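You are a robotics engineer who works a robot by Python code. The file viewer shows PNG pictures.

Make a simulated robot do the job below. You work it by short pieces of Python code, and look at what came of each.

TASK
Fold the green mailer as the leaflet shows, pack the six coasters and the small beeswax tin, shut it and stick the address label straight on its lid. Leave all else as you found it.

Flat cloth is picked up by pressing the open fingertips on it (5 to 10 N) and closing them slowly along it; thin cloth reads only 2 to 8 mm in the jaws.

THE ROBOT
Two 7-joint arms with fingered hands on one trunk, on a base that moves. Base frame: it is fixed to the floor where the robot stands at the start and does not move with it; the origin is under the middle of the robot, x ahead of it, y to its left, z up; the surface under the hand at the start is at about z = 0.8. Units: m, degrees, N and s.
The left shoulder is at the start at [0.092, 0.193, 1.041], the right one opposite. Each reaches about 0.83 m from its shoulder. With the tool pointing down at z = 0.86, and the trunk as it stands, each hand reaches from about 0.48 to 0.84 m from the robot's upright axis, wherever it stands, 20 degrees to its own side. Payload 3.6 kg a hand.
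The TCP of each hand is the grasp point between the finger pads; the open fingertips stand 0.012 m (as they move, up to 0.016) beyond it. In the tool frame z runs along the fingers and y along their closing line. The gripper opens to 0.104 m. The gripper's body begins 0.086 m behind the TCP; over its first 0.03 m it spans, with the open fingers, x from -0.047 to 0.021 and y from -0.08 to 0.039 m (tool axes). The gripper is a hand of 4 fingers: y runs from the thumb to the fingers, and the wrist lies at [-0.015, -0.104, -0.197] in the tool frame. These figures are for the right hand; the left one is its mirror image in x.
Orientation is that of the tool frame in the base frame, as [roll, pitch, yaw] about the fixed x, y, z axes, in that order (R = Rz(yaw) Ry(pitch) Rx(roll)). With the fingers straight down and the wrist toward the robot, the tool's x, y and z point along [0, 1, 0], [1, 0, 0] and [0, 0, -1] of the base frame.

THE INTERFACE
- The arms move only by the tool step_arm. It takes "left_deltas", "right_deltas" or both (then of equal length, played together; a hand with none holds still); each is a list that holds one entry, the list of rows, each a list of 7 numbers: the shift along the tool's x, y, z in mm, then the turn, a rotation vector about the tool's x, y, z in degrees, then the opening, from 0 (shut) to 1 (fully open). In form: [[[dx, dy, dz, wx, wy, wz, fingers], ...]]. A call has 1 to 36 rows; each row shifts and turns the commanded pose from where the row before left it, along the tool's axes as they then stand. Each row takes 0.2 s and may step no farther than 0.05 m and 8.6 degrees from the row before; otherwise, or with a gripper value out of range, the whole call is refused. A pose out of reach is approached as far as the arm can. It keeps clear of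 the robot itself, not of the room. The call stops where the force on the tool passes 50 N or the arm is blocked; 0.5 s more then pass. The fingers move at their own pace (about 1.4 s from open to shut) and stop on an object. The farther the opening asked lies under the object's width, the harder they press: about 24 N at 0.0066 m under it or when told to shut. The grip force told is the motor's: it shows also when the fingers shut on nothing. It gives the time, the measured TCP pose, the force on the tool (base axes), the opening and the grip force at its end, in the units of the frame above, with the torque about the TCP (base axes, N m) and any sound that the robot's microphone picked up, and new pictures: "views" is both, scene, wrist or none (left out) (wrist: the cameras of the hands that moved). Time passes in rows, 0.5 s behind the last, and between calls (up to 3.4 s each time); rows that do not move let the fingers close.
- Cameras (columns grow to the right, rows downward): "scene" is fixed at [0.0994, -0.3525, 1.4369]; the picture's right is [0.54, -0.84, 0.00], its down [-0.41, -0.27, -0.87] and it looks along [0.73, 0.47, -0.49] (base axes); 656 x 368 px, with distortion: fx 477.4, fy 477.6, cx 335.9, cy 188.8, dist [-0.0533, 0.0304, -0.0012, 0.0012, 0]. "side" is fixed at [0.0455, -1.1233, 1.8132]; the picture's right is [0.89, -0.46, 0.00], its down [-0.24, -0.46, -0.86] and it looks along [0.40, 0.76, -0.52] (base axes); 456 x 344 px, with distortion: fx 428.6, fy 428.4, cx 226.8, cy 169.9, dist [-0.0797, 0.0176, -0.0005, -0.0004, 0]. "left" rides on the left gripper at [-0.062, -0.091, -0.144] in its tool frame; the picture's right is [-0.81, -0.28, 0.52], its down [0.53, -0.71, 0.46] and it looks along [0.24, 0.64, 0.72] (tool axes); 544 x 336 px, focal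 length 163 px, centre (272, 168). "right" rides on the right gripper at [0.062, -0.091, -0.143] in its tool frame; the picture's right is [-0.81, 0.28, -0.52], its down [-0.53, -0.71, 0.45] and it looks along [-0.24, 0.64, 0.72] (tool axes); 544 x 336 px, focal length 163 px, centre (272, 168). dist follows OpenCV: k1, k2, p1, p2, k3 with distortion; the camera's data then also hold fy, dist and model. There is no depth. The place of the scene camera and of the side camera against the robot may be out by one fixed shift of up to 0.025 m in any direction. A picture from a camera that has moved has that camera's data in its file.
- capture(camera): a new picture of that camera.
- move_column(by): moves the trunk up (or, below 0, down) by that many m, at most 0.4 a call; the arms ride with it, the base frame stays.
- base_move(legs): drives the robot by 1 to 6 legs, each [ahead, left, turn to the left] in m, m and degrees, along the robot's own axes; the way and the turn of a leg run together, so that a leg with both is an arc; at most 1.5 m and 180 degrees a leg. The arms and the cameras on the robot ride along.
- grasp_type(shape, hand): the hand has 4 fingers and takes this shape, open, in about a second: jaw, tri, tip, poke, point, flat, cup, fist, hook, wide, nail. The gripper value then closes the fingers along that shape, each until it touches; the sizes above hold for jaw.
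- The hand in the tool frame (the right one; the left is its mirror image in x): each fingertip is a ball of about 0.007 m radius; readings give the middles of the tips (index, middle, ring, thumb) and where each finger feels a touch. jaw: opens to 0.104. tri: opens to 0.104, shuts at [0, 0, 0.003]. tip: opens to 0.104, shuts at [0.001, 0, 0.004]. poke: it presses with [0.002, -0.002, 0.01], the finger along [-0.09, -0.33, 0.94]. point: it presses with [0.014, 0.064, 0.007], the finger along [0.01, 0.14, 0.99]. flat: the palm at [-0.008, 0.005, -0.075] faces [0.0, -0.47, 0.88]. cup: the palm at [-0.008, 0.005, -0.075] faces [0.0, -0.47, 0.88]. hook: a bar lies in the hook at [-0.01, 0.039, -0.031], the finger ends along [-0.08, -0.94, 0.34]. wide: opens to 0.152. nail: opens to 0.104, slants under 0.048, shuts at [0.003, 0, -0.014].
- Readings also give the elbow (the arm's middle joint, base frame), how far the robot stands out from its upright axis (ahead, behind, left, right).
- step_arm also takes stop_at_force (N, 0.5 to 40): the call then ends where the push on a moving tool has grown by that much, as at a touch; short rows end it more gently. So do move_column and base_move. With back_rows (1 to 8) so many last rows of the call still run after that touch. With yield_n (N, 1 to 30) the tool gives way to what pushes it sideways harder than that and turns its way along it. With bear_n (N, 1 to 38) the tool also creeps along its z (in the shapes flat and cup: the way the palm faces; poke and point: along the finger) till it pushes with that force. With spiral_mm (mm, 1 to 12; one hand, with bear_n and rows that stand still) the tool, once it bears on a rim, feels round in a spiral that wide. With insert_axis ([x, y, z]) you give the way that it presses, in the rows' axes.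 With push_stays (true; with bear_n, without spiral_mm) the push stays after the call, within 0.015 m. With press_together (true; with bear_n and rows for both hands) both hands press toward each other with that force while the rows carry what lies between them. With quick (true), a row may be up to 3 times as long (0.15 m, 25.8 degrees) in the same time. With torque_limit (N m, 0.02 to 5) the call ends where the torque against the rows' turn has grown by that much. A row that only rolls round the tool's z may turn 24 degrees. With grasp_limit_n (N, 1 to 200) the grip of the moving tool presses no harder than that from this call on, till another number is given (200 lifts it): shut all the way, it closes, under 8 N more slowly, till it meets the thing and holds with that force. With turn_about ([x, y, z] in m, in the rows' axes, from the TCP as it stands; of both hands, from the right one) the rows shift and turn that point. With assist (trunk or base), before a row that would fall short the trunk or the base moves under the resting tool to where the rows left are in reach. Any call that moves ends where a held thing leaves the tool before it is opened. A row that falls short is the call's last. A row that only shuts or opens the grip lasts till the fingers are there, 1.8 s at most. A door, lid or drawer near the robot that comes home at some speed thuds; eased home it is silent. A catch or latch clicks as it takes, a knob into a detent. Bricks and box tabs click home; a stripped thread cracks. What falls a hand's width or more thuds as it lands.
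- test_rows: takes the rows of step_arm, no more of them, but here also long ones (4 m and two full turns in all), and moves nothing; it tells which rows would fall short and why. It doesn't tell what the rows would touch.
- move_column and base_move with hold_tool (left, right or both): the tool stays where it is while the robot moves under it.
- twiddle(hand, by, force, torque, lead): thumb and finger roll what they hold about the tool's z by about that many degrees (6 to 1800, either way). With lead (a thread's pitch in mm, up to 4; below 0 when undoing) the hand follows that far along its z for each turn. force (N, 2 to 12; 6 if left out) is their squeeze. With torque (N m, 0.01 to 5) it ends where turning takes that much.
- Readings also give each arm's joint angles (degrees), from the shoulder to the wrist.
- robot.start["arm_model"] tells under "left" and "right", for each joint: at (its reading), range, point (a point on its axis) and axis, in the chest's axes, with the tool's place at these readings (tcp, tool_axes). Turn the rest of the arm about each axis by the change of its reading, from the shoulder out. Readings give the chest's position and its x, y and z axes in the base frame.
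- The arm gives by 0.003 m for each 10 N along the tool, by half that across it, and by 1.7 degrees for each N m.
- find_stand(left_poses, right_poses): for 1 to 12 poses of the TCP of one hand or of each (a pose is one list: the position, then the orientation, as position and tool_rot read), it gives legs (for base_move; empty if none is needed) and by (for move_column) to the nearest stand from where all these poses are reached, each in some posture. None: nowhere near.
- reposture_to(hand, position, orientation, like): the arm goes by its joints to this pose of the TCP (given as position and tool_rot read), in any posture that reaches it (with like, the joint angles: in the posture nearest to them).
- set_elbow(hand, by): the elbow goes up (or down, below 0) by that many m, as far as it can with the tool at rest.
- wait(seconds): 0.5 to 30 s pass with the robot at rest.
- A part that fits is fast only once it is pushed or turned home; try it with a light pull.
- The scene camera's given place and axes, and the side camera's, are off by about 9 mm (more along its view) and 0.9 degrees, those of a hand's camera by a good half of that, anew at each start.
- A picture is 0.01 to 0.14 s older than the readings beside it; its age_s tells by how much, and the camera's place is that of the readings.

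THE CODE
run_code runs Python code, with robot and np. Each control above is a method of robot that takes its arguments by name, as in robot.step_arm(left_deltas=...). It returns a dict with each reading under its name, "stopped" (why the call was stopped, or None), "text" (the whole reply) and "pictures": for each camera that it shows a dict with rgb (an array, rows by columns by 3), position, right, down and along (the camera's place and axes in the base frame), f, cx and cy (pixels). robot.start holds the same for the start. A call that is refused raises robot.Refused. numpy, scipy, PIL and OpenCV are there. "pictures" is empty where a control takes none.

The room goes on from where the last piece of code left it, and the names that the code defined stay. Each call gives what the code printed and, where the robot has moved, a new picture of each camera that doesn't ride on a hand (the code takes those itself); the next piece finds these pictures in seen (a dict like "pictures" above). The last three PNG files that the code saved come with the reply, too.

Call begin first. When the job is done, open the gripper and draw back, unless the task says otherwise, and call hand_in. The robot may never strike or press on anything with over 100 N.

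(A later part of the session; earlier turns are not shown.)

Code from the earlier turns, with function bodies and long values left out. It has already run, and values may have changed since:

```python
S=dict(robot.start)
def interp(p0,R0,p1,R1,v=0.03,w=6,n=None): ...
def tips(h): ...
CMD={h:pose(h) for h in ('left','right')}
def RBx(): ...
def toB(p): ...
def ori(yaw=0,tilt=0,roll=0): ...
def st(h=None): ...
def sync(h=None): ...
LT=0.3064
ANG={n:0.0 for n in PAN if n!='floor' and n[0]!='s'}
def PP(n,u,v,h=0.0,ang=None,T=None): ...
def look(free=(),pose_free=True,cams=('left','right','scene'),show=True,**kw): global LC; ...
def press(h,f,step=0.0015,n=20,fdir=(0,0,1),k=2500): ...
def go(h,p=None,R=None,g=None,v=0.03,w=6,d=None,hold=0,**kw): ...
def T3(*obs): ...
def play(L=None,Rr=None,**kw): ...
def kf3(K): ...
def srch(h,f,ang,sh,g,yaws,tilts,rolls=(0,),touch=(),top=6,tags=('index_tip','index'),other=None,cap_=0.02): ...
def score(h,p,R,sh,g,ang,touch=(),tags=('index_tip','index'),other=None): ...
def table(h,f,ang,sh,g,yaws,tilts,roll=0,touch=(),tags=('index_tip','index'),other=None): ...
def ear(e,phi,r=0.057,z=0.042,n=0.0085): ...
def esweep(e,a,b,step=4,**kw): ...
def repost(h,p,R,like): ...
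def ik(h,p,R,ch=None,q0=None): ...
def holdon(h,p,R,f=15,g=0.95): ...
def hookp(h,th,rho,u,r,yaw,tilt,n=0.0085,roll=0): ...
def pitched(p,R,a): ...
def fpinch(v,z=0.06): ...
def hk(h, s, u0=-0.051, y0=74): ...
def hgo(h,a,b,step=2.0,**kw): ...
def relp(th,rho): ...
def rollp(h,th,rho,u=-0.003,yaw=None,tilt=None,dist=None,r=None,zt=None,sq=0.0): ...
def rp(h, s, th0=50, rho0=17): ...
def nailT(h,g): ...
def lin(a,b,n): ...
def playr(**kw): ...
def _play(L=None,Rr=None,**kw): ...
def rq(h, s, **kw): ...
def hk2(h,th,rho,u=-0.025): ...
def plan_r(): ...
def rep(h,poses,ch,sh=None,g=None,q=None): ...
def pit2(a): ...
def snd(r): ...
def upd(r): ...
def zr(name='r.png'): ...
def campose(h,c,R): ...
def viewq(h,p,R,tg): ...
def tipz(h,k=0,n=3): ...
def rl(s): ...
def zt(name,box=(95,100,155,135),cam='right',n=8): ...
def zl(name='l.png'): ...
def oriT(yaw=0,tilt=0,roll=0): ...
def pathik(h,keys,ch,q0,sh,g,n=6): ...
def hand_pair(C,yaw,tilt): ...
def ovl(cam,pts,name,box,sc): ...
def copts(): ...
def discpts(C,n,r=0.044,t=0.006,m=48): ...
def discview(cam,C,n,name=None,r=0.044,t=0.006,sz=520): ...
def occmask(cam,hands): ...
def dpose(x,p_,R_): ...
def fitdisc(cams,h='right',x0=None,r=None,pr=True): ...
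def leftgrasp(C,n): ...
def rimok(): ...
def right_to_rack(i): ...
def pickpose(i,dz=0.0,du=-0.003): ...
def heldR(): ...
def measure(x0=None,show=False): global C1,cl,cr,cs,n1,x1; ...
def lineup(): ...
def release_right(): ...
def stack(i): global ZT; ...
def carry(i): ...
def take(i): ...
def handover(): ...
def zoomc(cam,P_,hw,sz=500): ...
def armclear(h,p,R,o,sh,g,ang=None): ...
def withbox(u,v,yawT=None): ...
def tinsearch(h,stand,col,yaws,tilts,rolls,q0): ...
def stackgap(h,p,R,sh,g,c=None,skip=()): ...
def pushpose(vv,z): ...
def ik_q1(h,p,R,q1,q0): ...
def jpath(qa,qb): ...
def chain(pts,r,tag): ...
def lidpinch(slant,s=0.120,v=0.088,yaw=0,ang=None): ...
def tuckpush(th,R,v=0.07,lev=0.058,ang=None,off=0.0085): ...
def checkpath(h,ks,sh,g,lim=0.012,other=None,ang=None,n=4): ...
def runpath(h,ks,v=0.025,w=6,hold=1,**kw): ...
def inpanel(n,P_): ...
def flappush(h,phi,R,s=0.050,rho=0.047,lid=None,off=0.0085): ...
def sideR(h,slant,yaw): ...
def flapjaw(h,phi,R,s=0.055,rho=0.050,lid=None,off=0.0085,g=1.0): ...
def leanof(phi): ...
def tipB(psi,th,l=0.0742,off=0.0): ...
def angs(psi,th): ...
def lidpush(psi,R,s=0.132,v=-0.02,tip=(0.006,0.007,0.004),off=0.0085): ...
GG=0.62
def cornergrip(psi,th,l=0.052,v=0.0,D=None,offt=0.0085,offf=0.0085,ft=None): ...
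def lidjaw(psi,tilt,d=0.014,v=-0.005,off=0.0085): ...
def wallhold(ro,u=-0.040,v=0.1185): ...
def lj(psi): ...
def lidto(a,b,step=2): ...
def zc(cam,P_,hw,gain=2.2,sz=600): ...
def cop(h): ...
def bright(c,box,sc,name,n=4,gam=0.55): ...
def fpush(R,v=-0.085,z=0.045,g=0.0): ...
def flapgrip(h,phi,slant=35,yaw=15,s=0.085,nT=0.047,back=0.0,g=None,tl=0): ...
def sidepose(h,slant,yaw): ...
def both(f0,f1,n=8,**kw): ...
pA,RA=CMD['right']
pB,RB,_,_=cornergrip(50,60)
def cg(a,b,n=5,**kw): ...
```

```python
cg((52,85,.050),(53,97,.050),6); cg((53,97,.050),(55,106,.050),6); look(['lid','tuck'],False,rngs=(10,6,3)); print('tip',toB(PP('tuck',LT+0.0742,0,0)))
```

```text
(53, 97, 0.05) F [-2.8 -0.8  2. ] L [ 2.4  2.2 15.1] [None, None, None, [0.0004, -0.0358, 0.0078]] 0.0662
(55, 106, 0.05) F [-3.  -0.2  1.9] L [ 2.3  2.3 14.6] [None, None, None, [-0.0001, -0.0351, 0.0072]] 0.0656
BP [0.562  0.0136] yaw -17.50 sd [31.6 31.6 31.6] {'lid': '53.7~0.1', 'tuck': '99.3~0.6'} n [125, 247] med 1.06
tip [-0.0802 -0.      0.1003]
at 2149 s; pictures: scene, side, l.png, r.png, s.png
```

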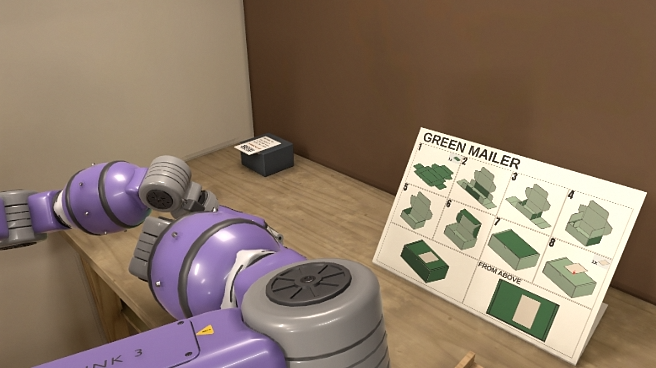

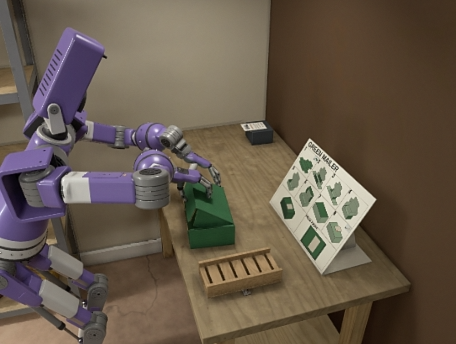

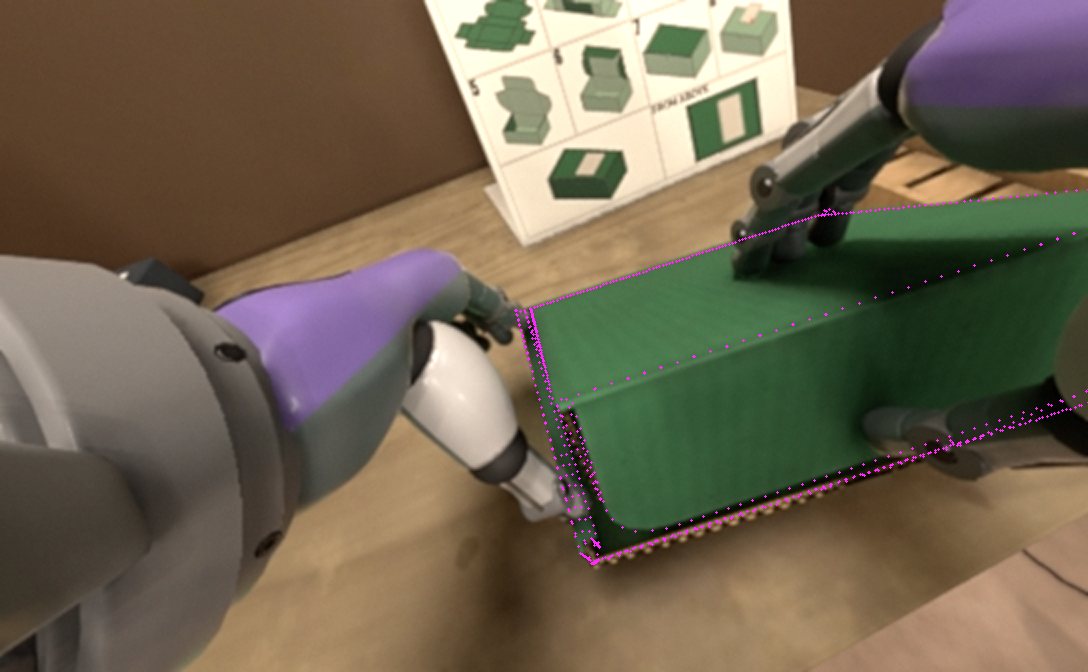

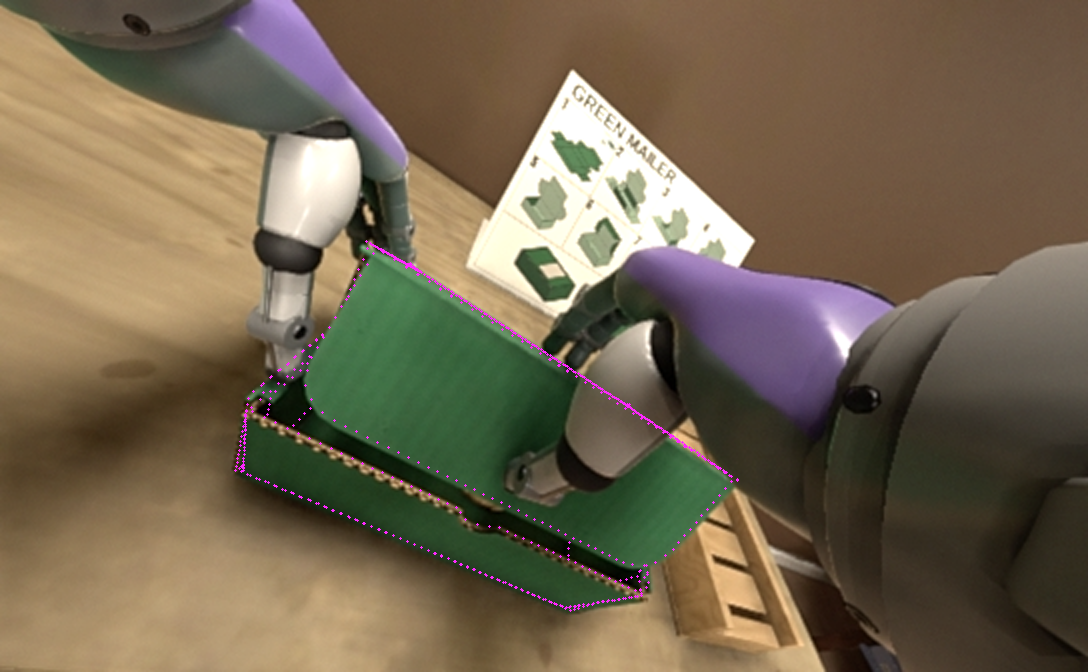

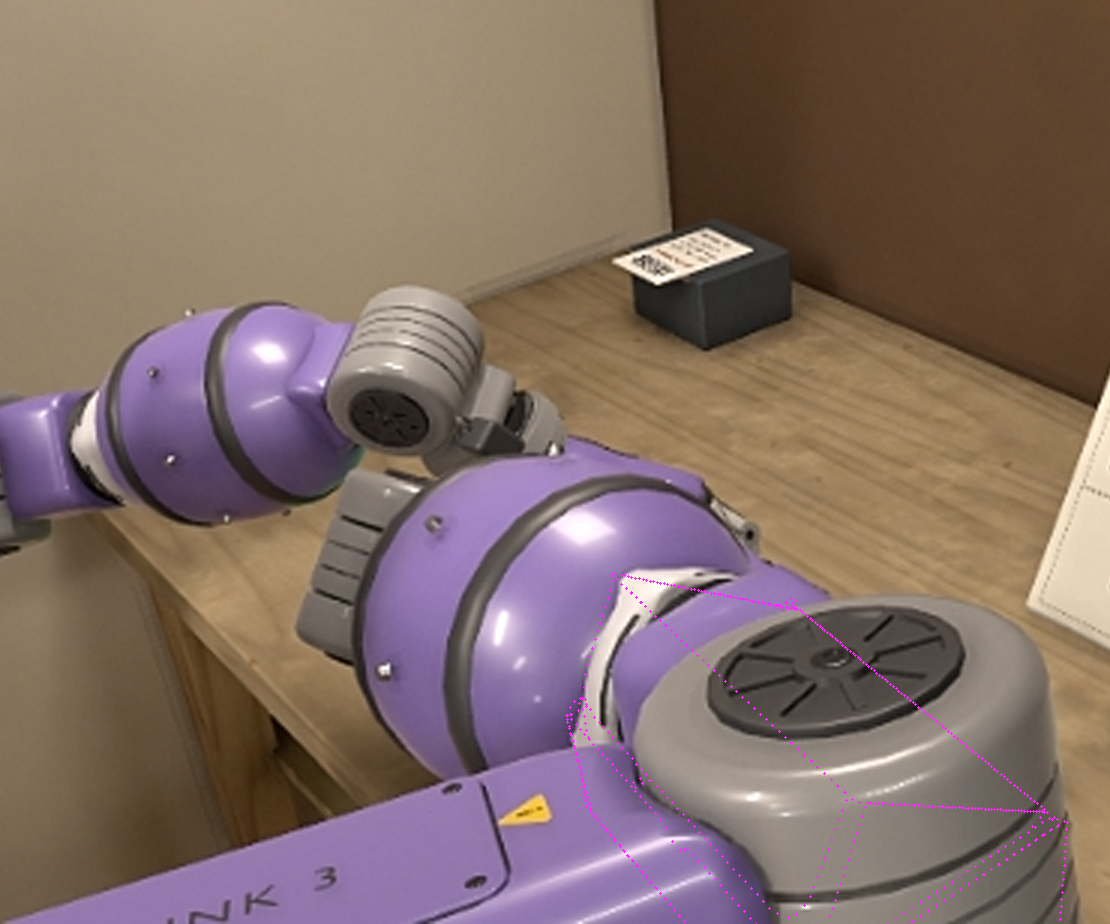

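```python
cg((55,106,.050),(57,108.5,.050),4); cg((57,108.5,.050),(60.5,108.5,.050),4); look(['lid','tuck'],False,rngs=(6,3)); print('tip',toB(PP('tuck',LT+0.0742,0,0)),toB(LC['left']['position']))
bright('left',(270,170,544,300),4,'l.png',n=3,gam=0.7)
```

```text
(57, 108.5, 0.05) F [-2.1 -0.4  1.4] L [ 1.8  2.1 15.1] [None, None, None, [0.0, -0.0352, 0.0056]] 0.0641
(60.5, 108.5, 0.05) F [-1.6 -0.3  1.5] L [ 1.9  2.3 14.9] [None, None, None, [0.0005, -0.035, 0.0073]] 0.0662
BP [0.562  0.0136] yaw -17.50 sd [31.6 31.6 31.6] {'lid': '58.6~0.1', 'tuck': '103.1~0.7'} n [106, 242, 5] med 0.89
tip [-0.0766 -0.      0.0854] [-0.0936  0.1055  0.2535]
at 2157 s; pictures: scene, side, r.png, s.png, l.png
```

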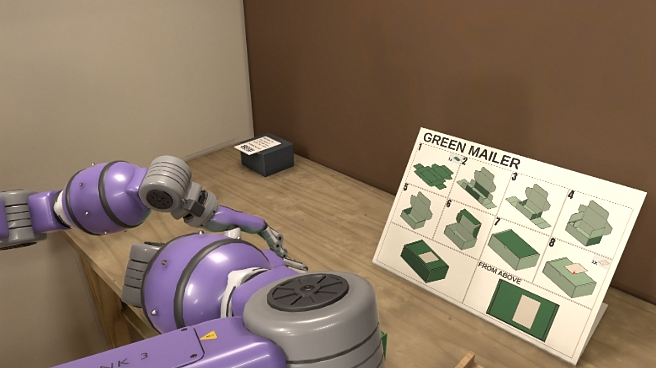

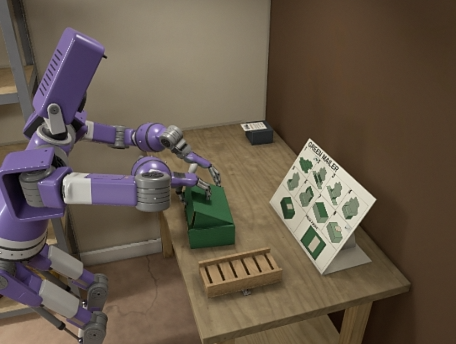

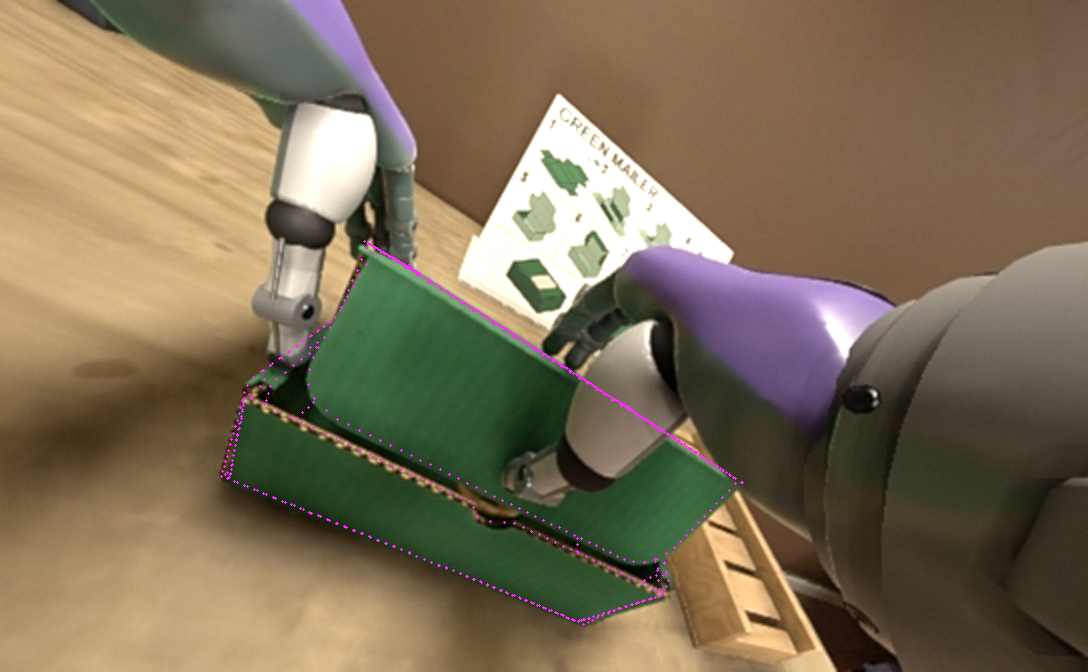

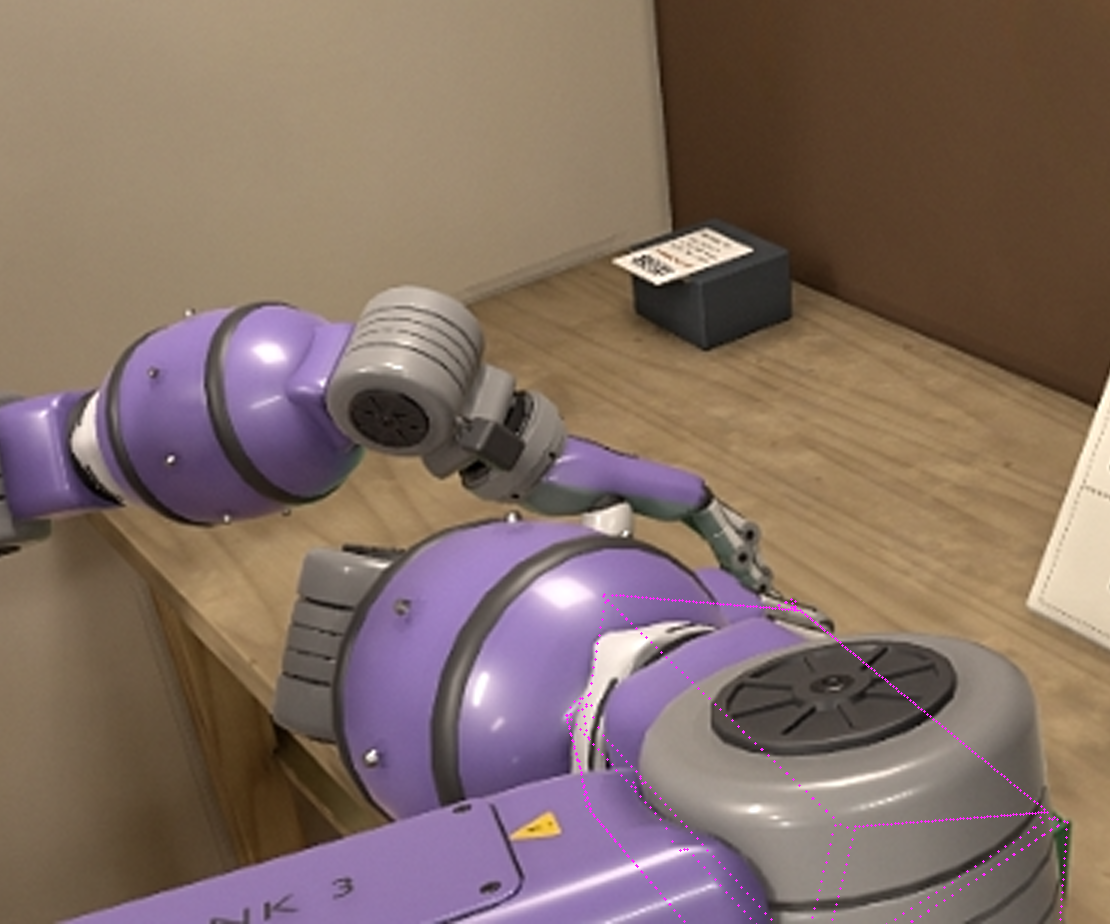

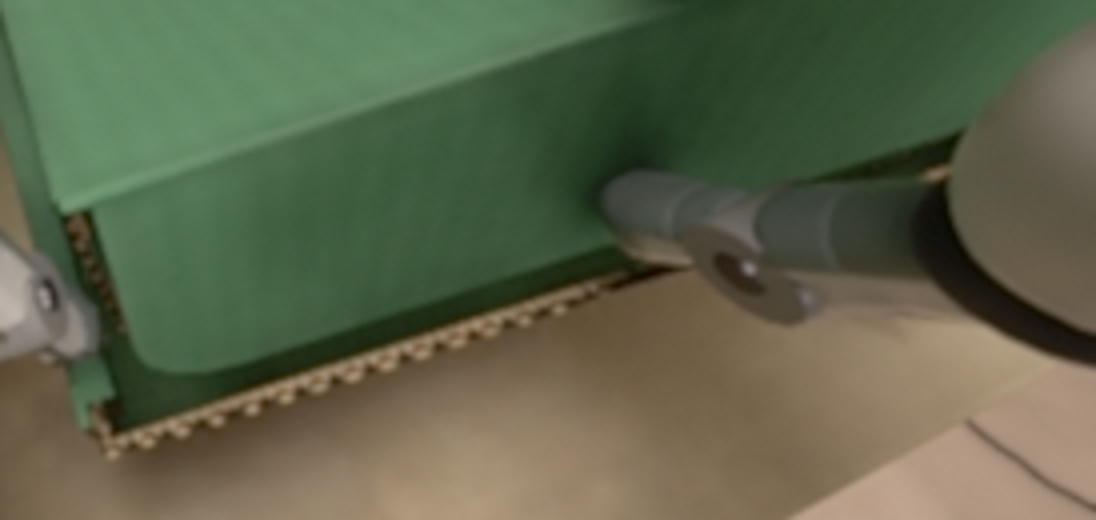

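```python
cg((60.5,108.5,.050),(66,106.5,.049),6); cg((66,106.5,.049),(71,103,.044),6); look(['lid'],False,rngs=(6,3)); print('tip',toB(PP('tuck',LT+0.0742,0,0)))
print([toB(t) for t in tips('right')],[toB(t) for t in tips('left')])
```

```text
(66, 106.5, 0.049) F [-0.5 -0.3  1.2] L [ 1.9  2.2 14.8] [[0.0063, 0.0338, 0.0083], [-0.0118, 0.034, 0.008], None, [0.0002, -0.0349, 0.007]] 0.0658
(71, 103, 0.044) F [-1.   0.2  2.1] L [ 1.8  2.2 14.6] [[0.0062, 0.0349, 0.0077], [-0.0119, 0.0359, 0.0086], None, [0.0005, -0.0353, 0.0063]] 0.0615
BP [0.562  0.0136] yaw -17.50 sd [31.6 31.6 31.6] {'lid': '68.9~0.2'} n [101, 205, 52] med 1.22
tip [-0.0748  0.      0.0584]
[array([-0.0091,  0.005 ,  0.122 ]), array([-0.0097, -0.013 ,  0.1195]), array([-0.0102, -0.0296,  0.1249]), array([-0.0813, -0.0019,  0.0889])] [array([0.0602, 0.1162, 0.0909]), array([0.0581, 0.1315, 0.0834]), array([0.0575, 0.1485, 0.0805]), array([-0.0572,  0.1167,  0.0924])]
at 2164 s; pictures: scene, side, l.png, r.png, s.png
```

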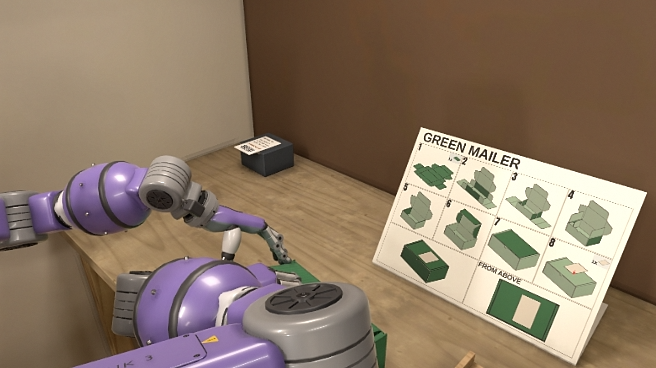

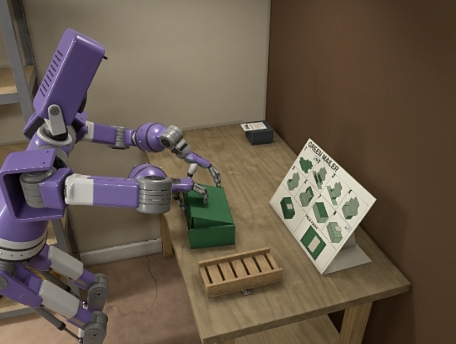

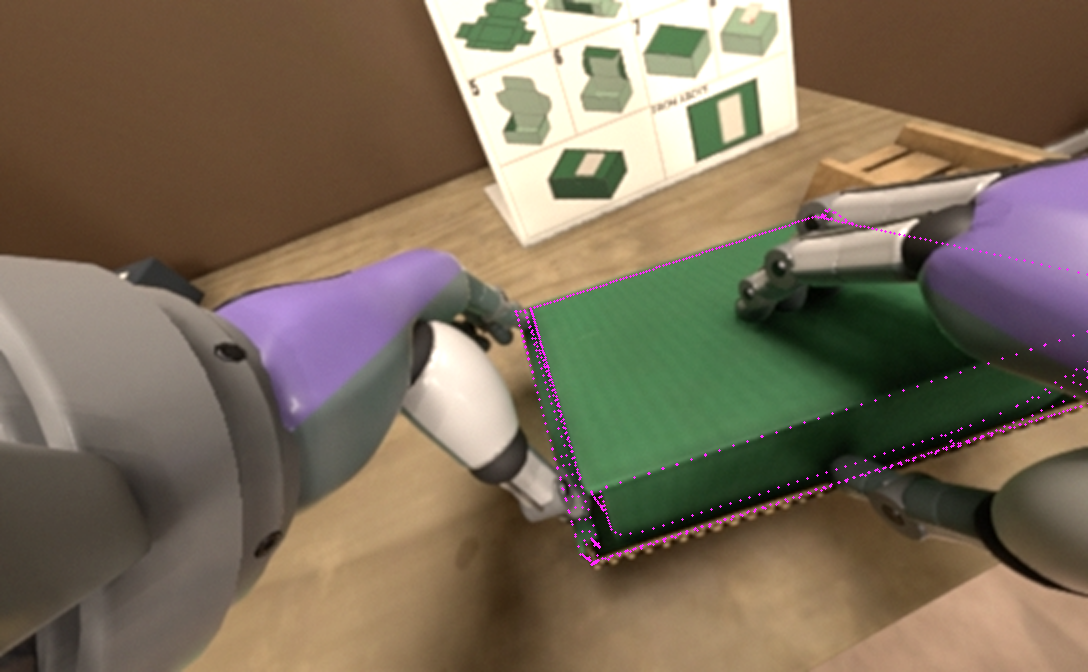

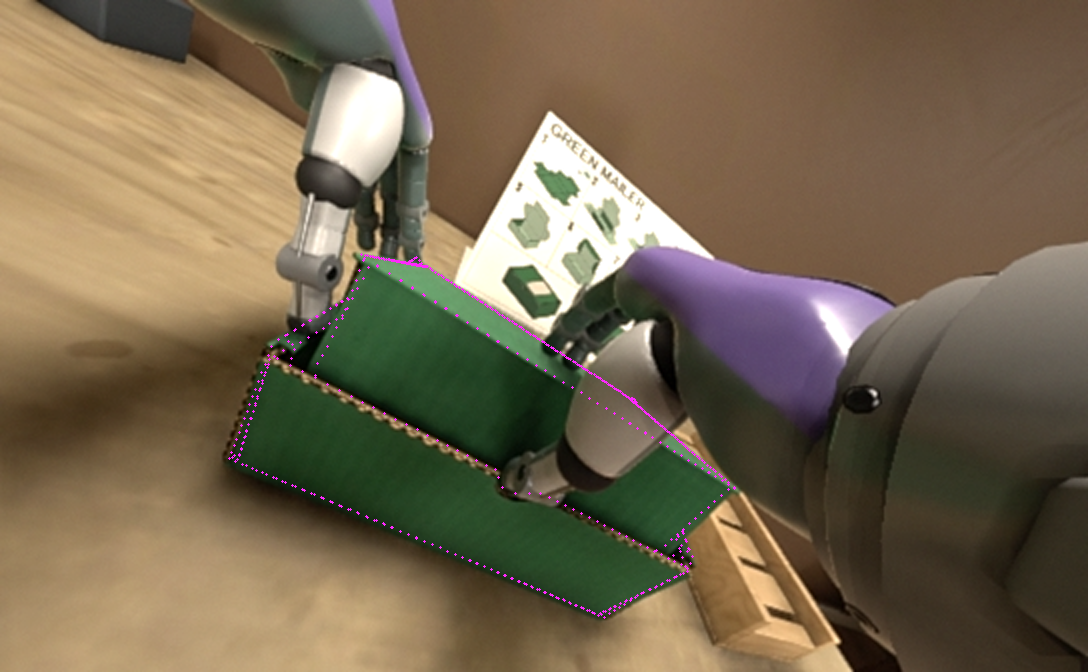

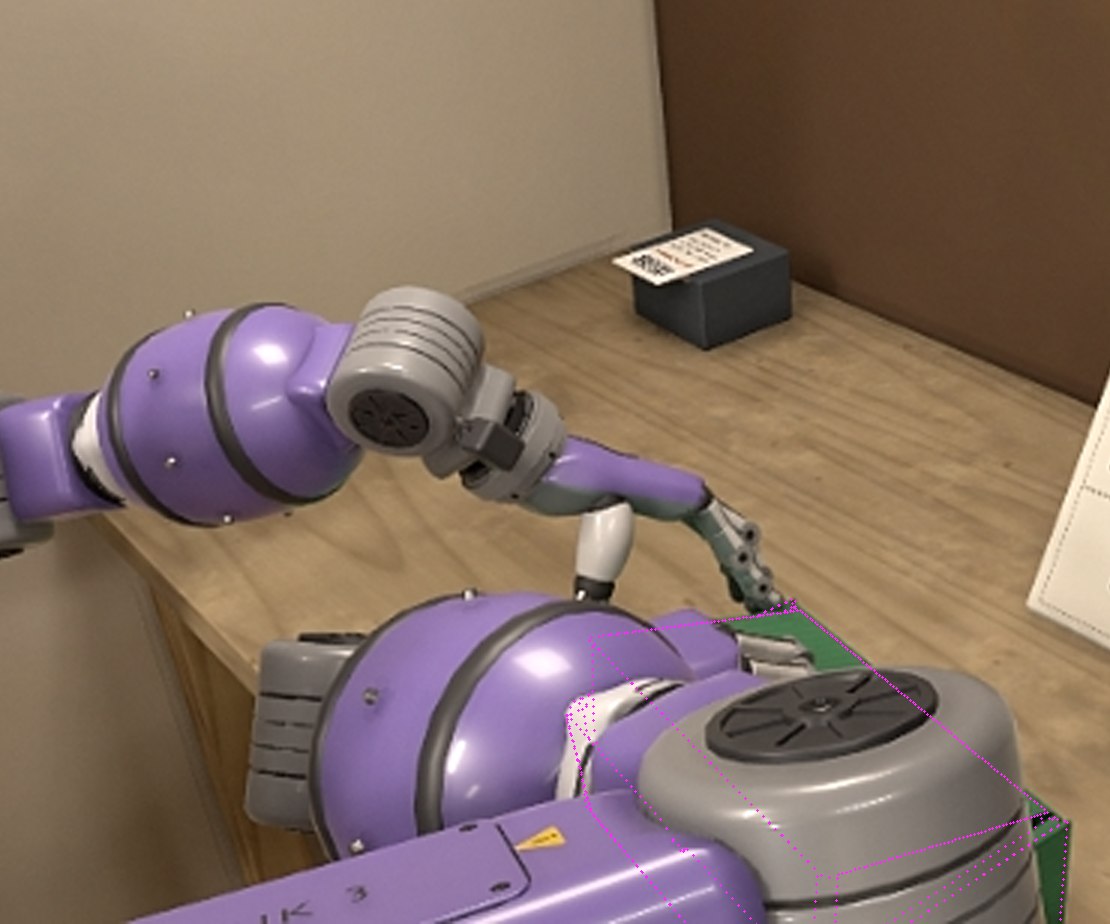

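```python
def lidf(psi,d=0.030,tilt=22,off=0.0085,v=0.0): 
    return lidpush(psi,ori(0,tilt),s=0.149-d,v=v,tip=(-0.002,0.039,0.004),off=off)
def run_r(pa):
    for k in range(4):
        j=int(np.argmin([np.linalg.norm(q[0]-CMD['right'][0]) for q in pa])) if k else 0
        r=play(Rr=interp(*CMD['right'],*pa[j],0.003,3)+pa[j+1:]+[pa[-1]]*3)
        if not r['stopped']: break
        if LHOLD: press('left',14)
    F=np.array(S['right_mean force'])@RBx(); print('F',F.round(1),'L',(np.array(S['left_mean force'])@RBx()).round(1),S.get('right_touch'),[toB(t) for t in tips('right')][:2]); return F
LHOLD=True
run_r(interp(*CMD['right'],*lidf(71),0.002,1.5))
run_r([lidf(p) for p in np.linspace(72,78,7)])
ANG.update(lid=78+90-ANG['K'],tuck=96); look(None)
```

```text
F [1.  0.2 0.5] L [ 1.5  2.  15.2] [None, [-0.0124, 0.0358, 0.0104], None, None] [array([-0.0363,  0.0091,  0.1298]), array([-0.037 , -0.0089,  0.1273])]
F [1.3 0.2 1.7] L [ 1.6  1.9 14.6] [[0.006, 0.0362, 0.0101], [-0.0124, 0.0389, 0.0121], None, None] [array([-0.0431,  0.0079,  0.116 ]), array([-0.0419, -0.0089,  0.1172])]
at 2174 s; pictures: scene, side, l.png, r.png, s.png
```

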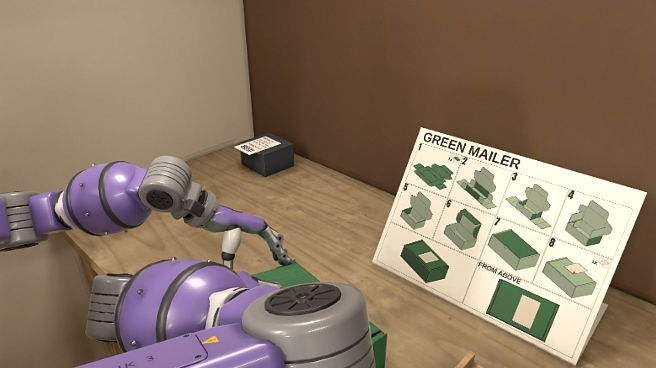

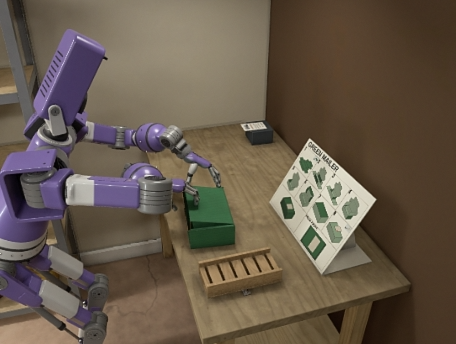

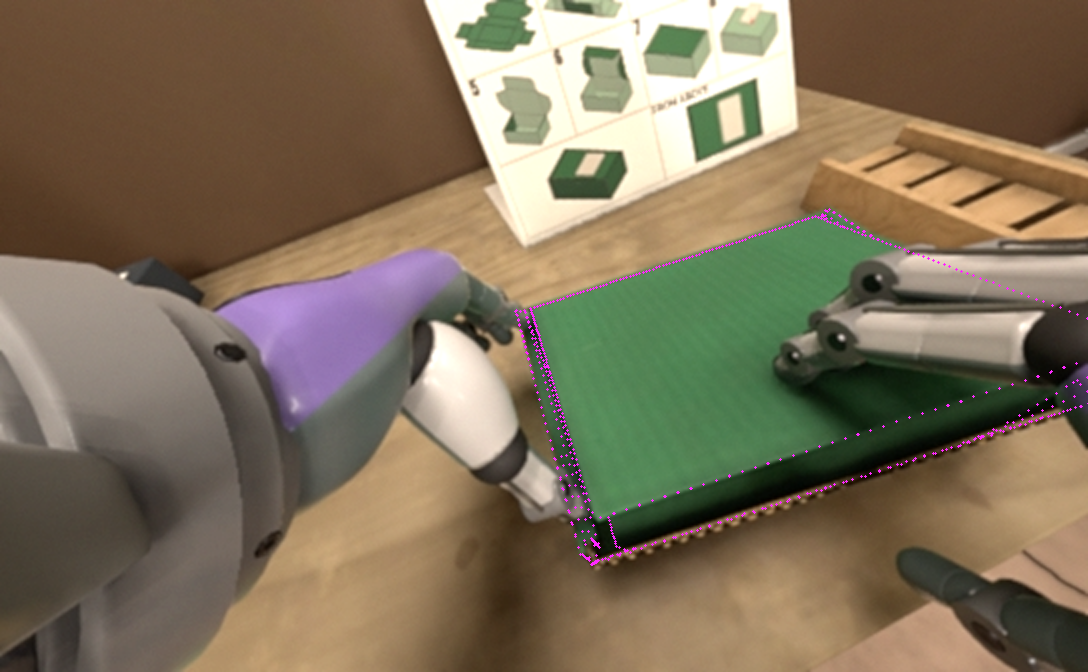

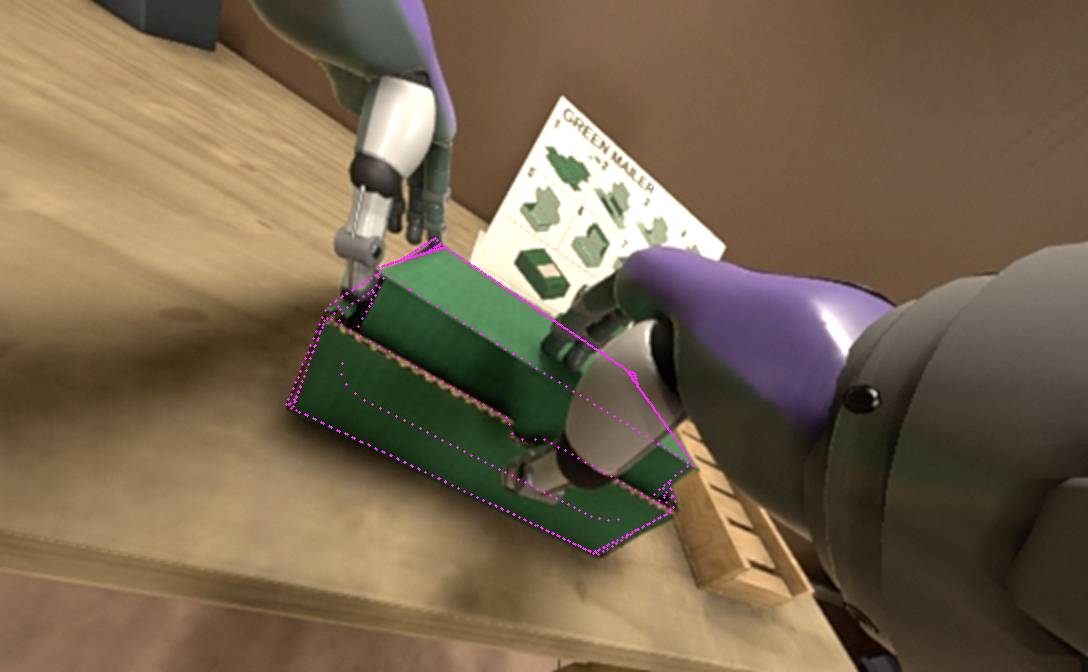

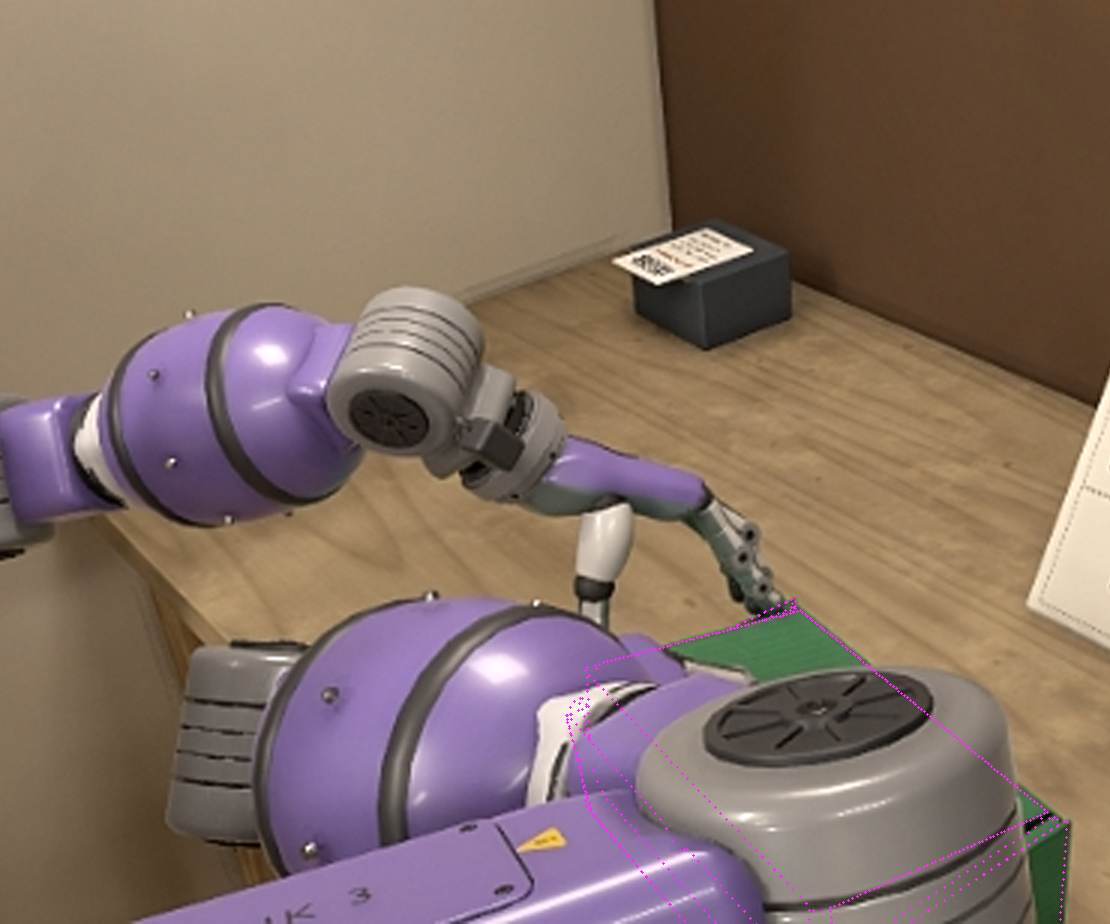

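```python
go('left',d=RBx()@[0,0,0.012],v=0.002); go('left',d=RBx()@[0,0.02,0.012],v=0.005,hold=2); LHOLD=False
for a,b in ((78,83),(83,87),(87,90)):
    F=run_r([lidf(p) for p in np.linspace(a,b,6)[1:]])
    if F[2]>6: break
ANG.update(lid=b+90-ANG['K'],tuck=90); look(None)
```

```text
F [ 0.6 -0.1  1.4] L [ 0.1 -0.1  0.2] [None, [-0.0112, 0.0391, 0.0125], None, None] [array([-0.0444,  0.0074,  0.1043]), array([-0.0426, -0.0102,  0.1045])]
F [ 0.5 -0.3  0.6] L [0.2 0.1 0.2] None [array([-0.046 ,  0.0085,  0.0961]), array([-0.0454, -0.0087,  0.0952])]
F [-0.4  0.2  1.3] L [-0.1 -0.   0. ] [None, [-0.01, 0.0388, 0.0113], None, None] [array([-0.0456,  0.0078,  0.0908]), array([-0.0444, -0.0095,  0.0909])]
at 2184 s; pictures: scene, side, l.png, r.png, s.png
```

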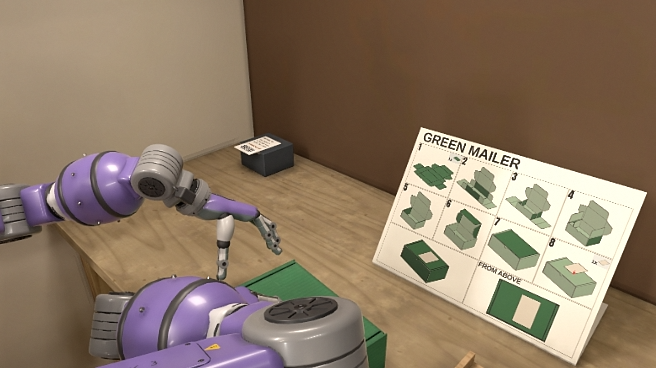

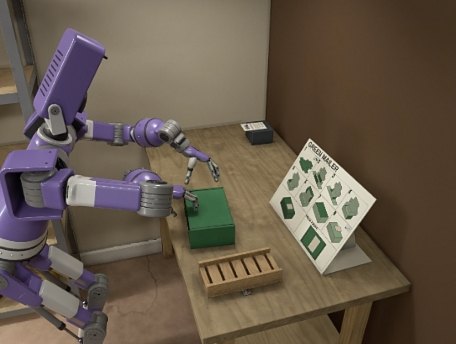

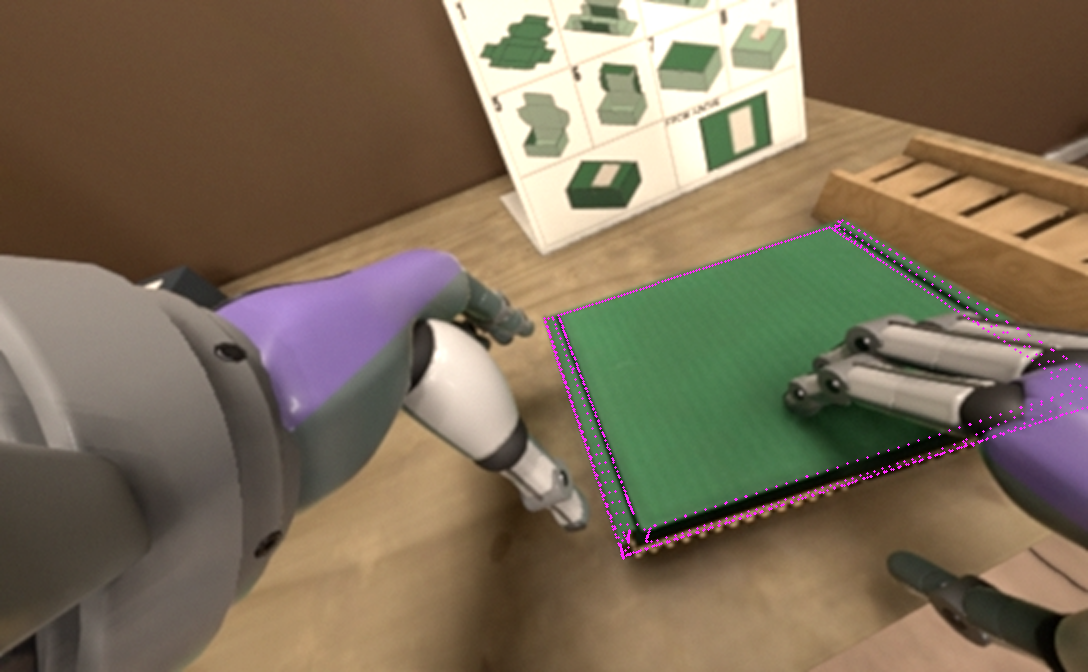

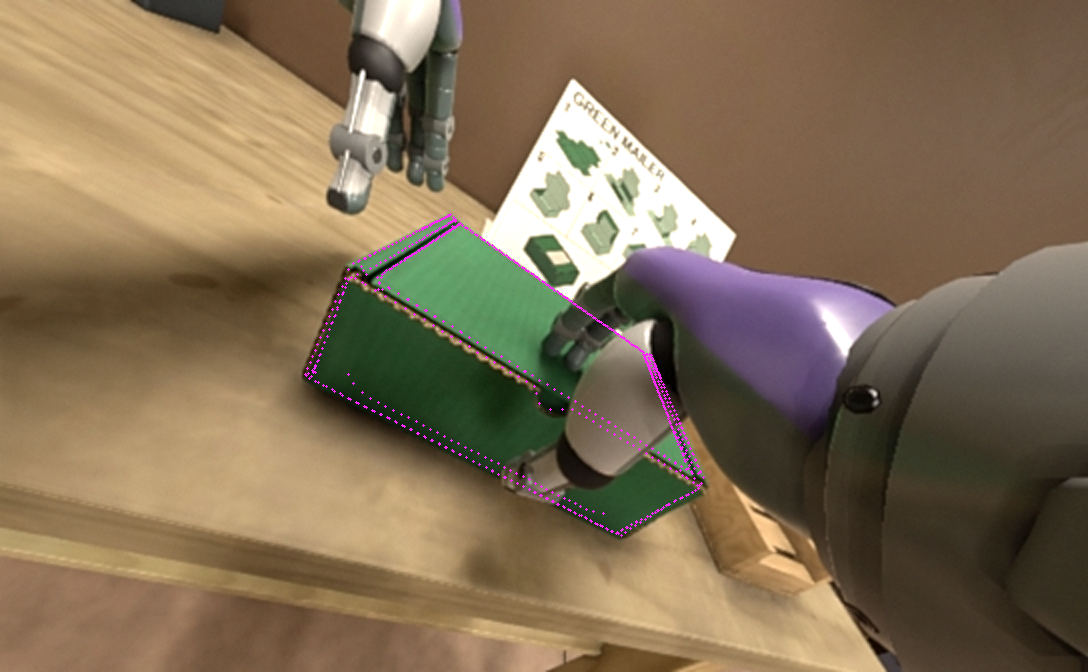

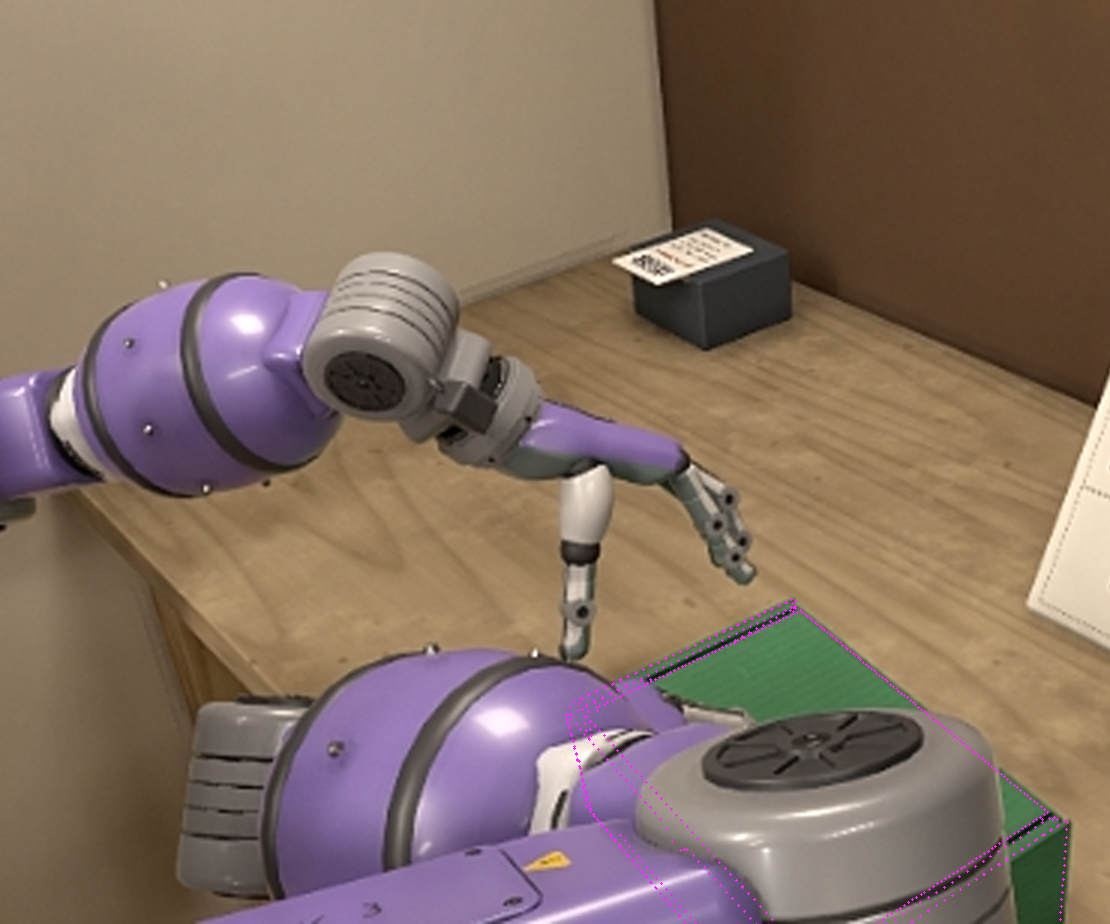

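```python
for i in range(12):
    r=go('right',d=[0,0,-0.001],v=0.001,hold=3)
    if r['stopped']: go('right',hold=3)
    F=np.array(S['right_mean force'])@RBx(); print(F.round(1),toB(tips('right')[1]),toB(tips('right')[0]))
    if F[2]>5: break
look(None)
```

```text
[0.2 0.2 1.4] [-0.045  -0.0093  0.09  ] [-0.0463  0.008   0.0899]
[ 0.  -0.1  1.2] [-0.044  -0.0096  0.0898] [-0.0453  0.0077  0.0897]
[ 0.2 -0.5  1.6] [-0.0464 -0.0098  0.089 ] [-0.0464  0.0068  0.0881]
[-1.1 -0.4  4.6] [-0.0469 -0.0095  0.0871] [-0.0468  0.0078  0.0875]
[-1.8 -0.2  4.4] [-0.0466 -0.0092  0.0866] [-0.0465  0.0081  0.087 ]
[-2.  -0.4  5.9] [-0.0475 -0.0082  0.0884] [-0.0483  0.0086  0.0878]
at 2190 s; pictures: scene, side, l.png, r.png, s.png
```

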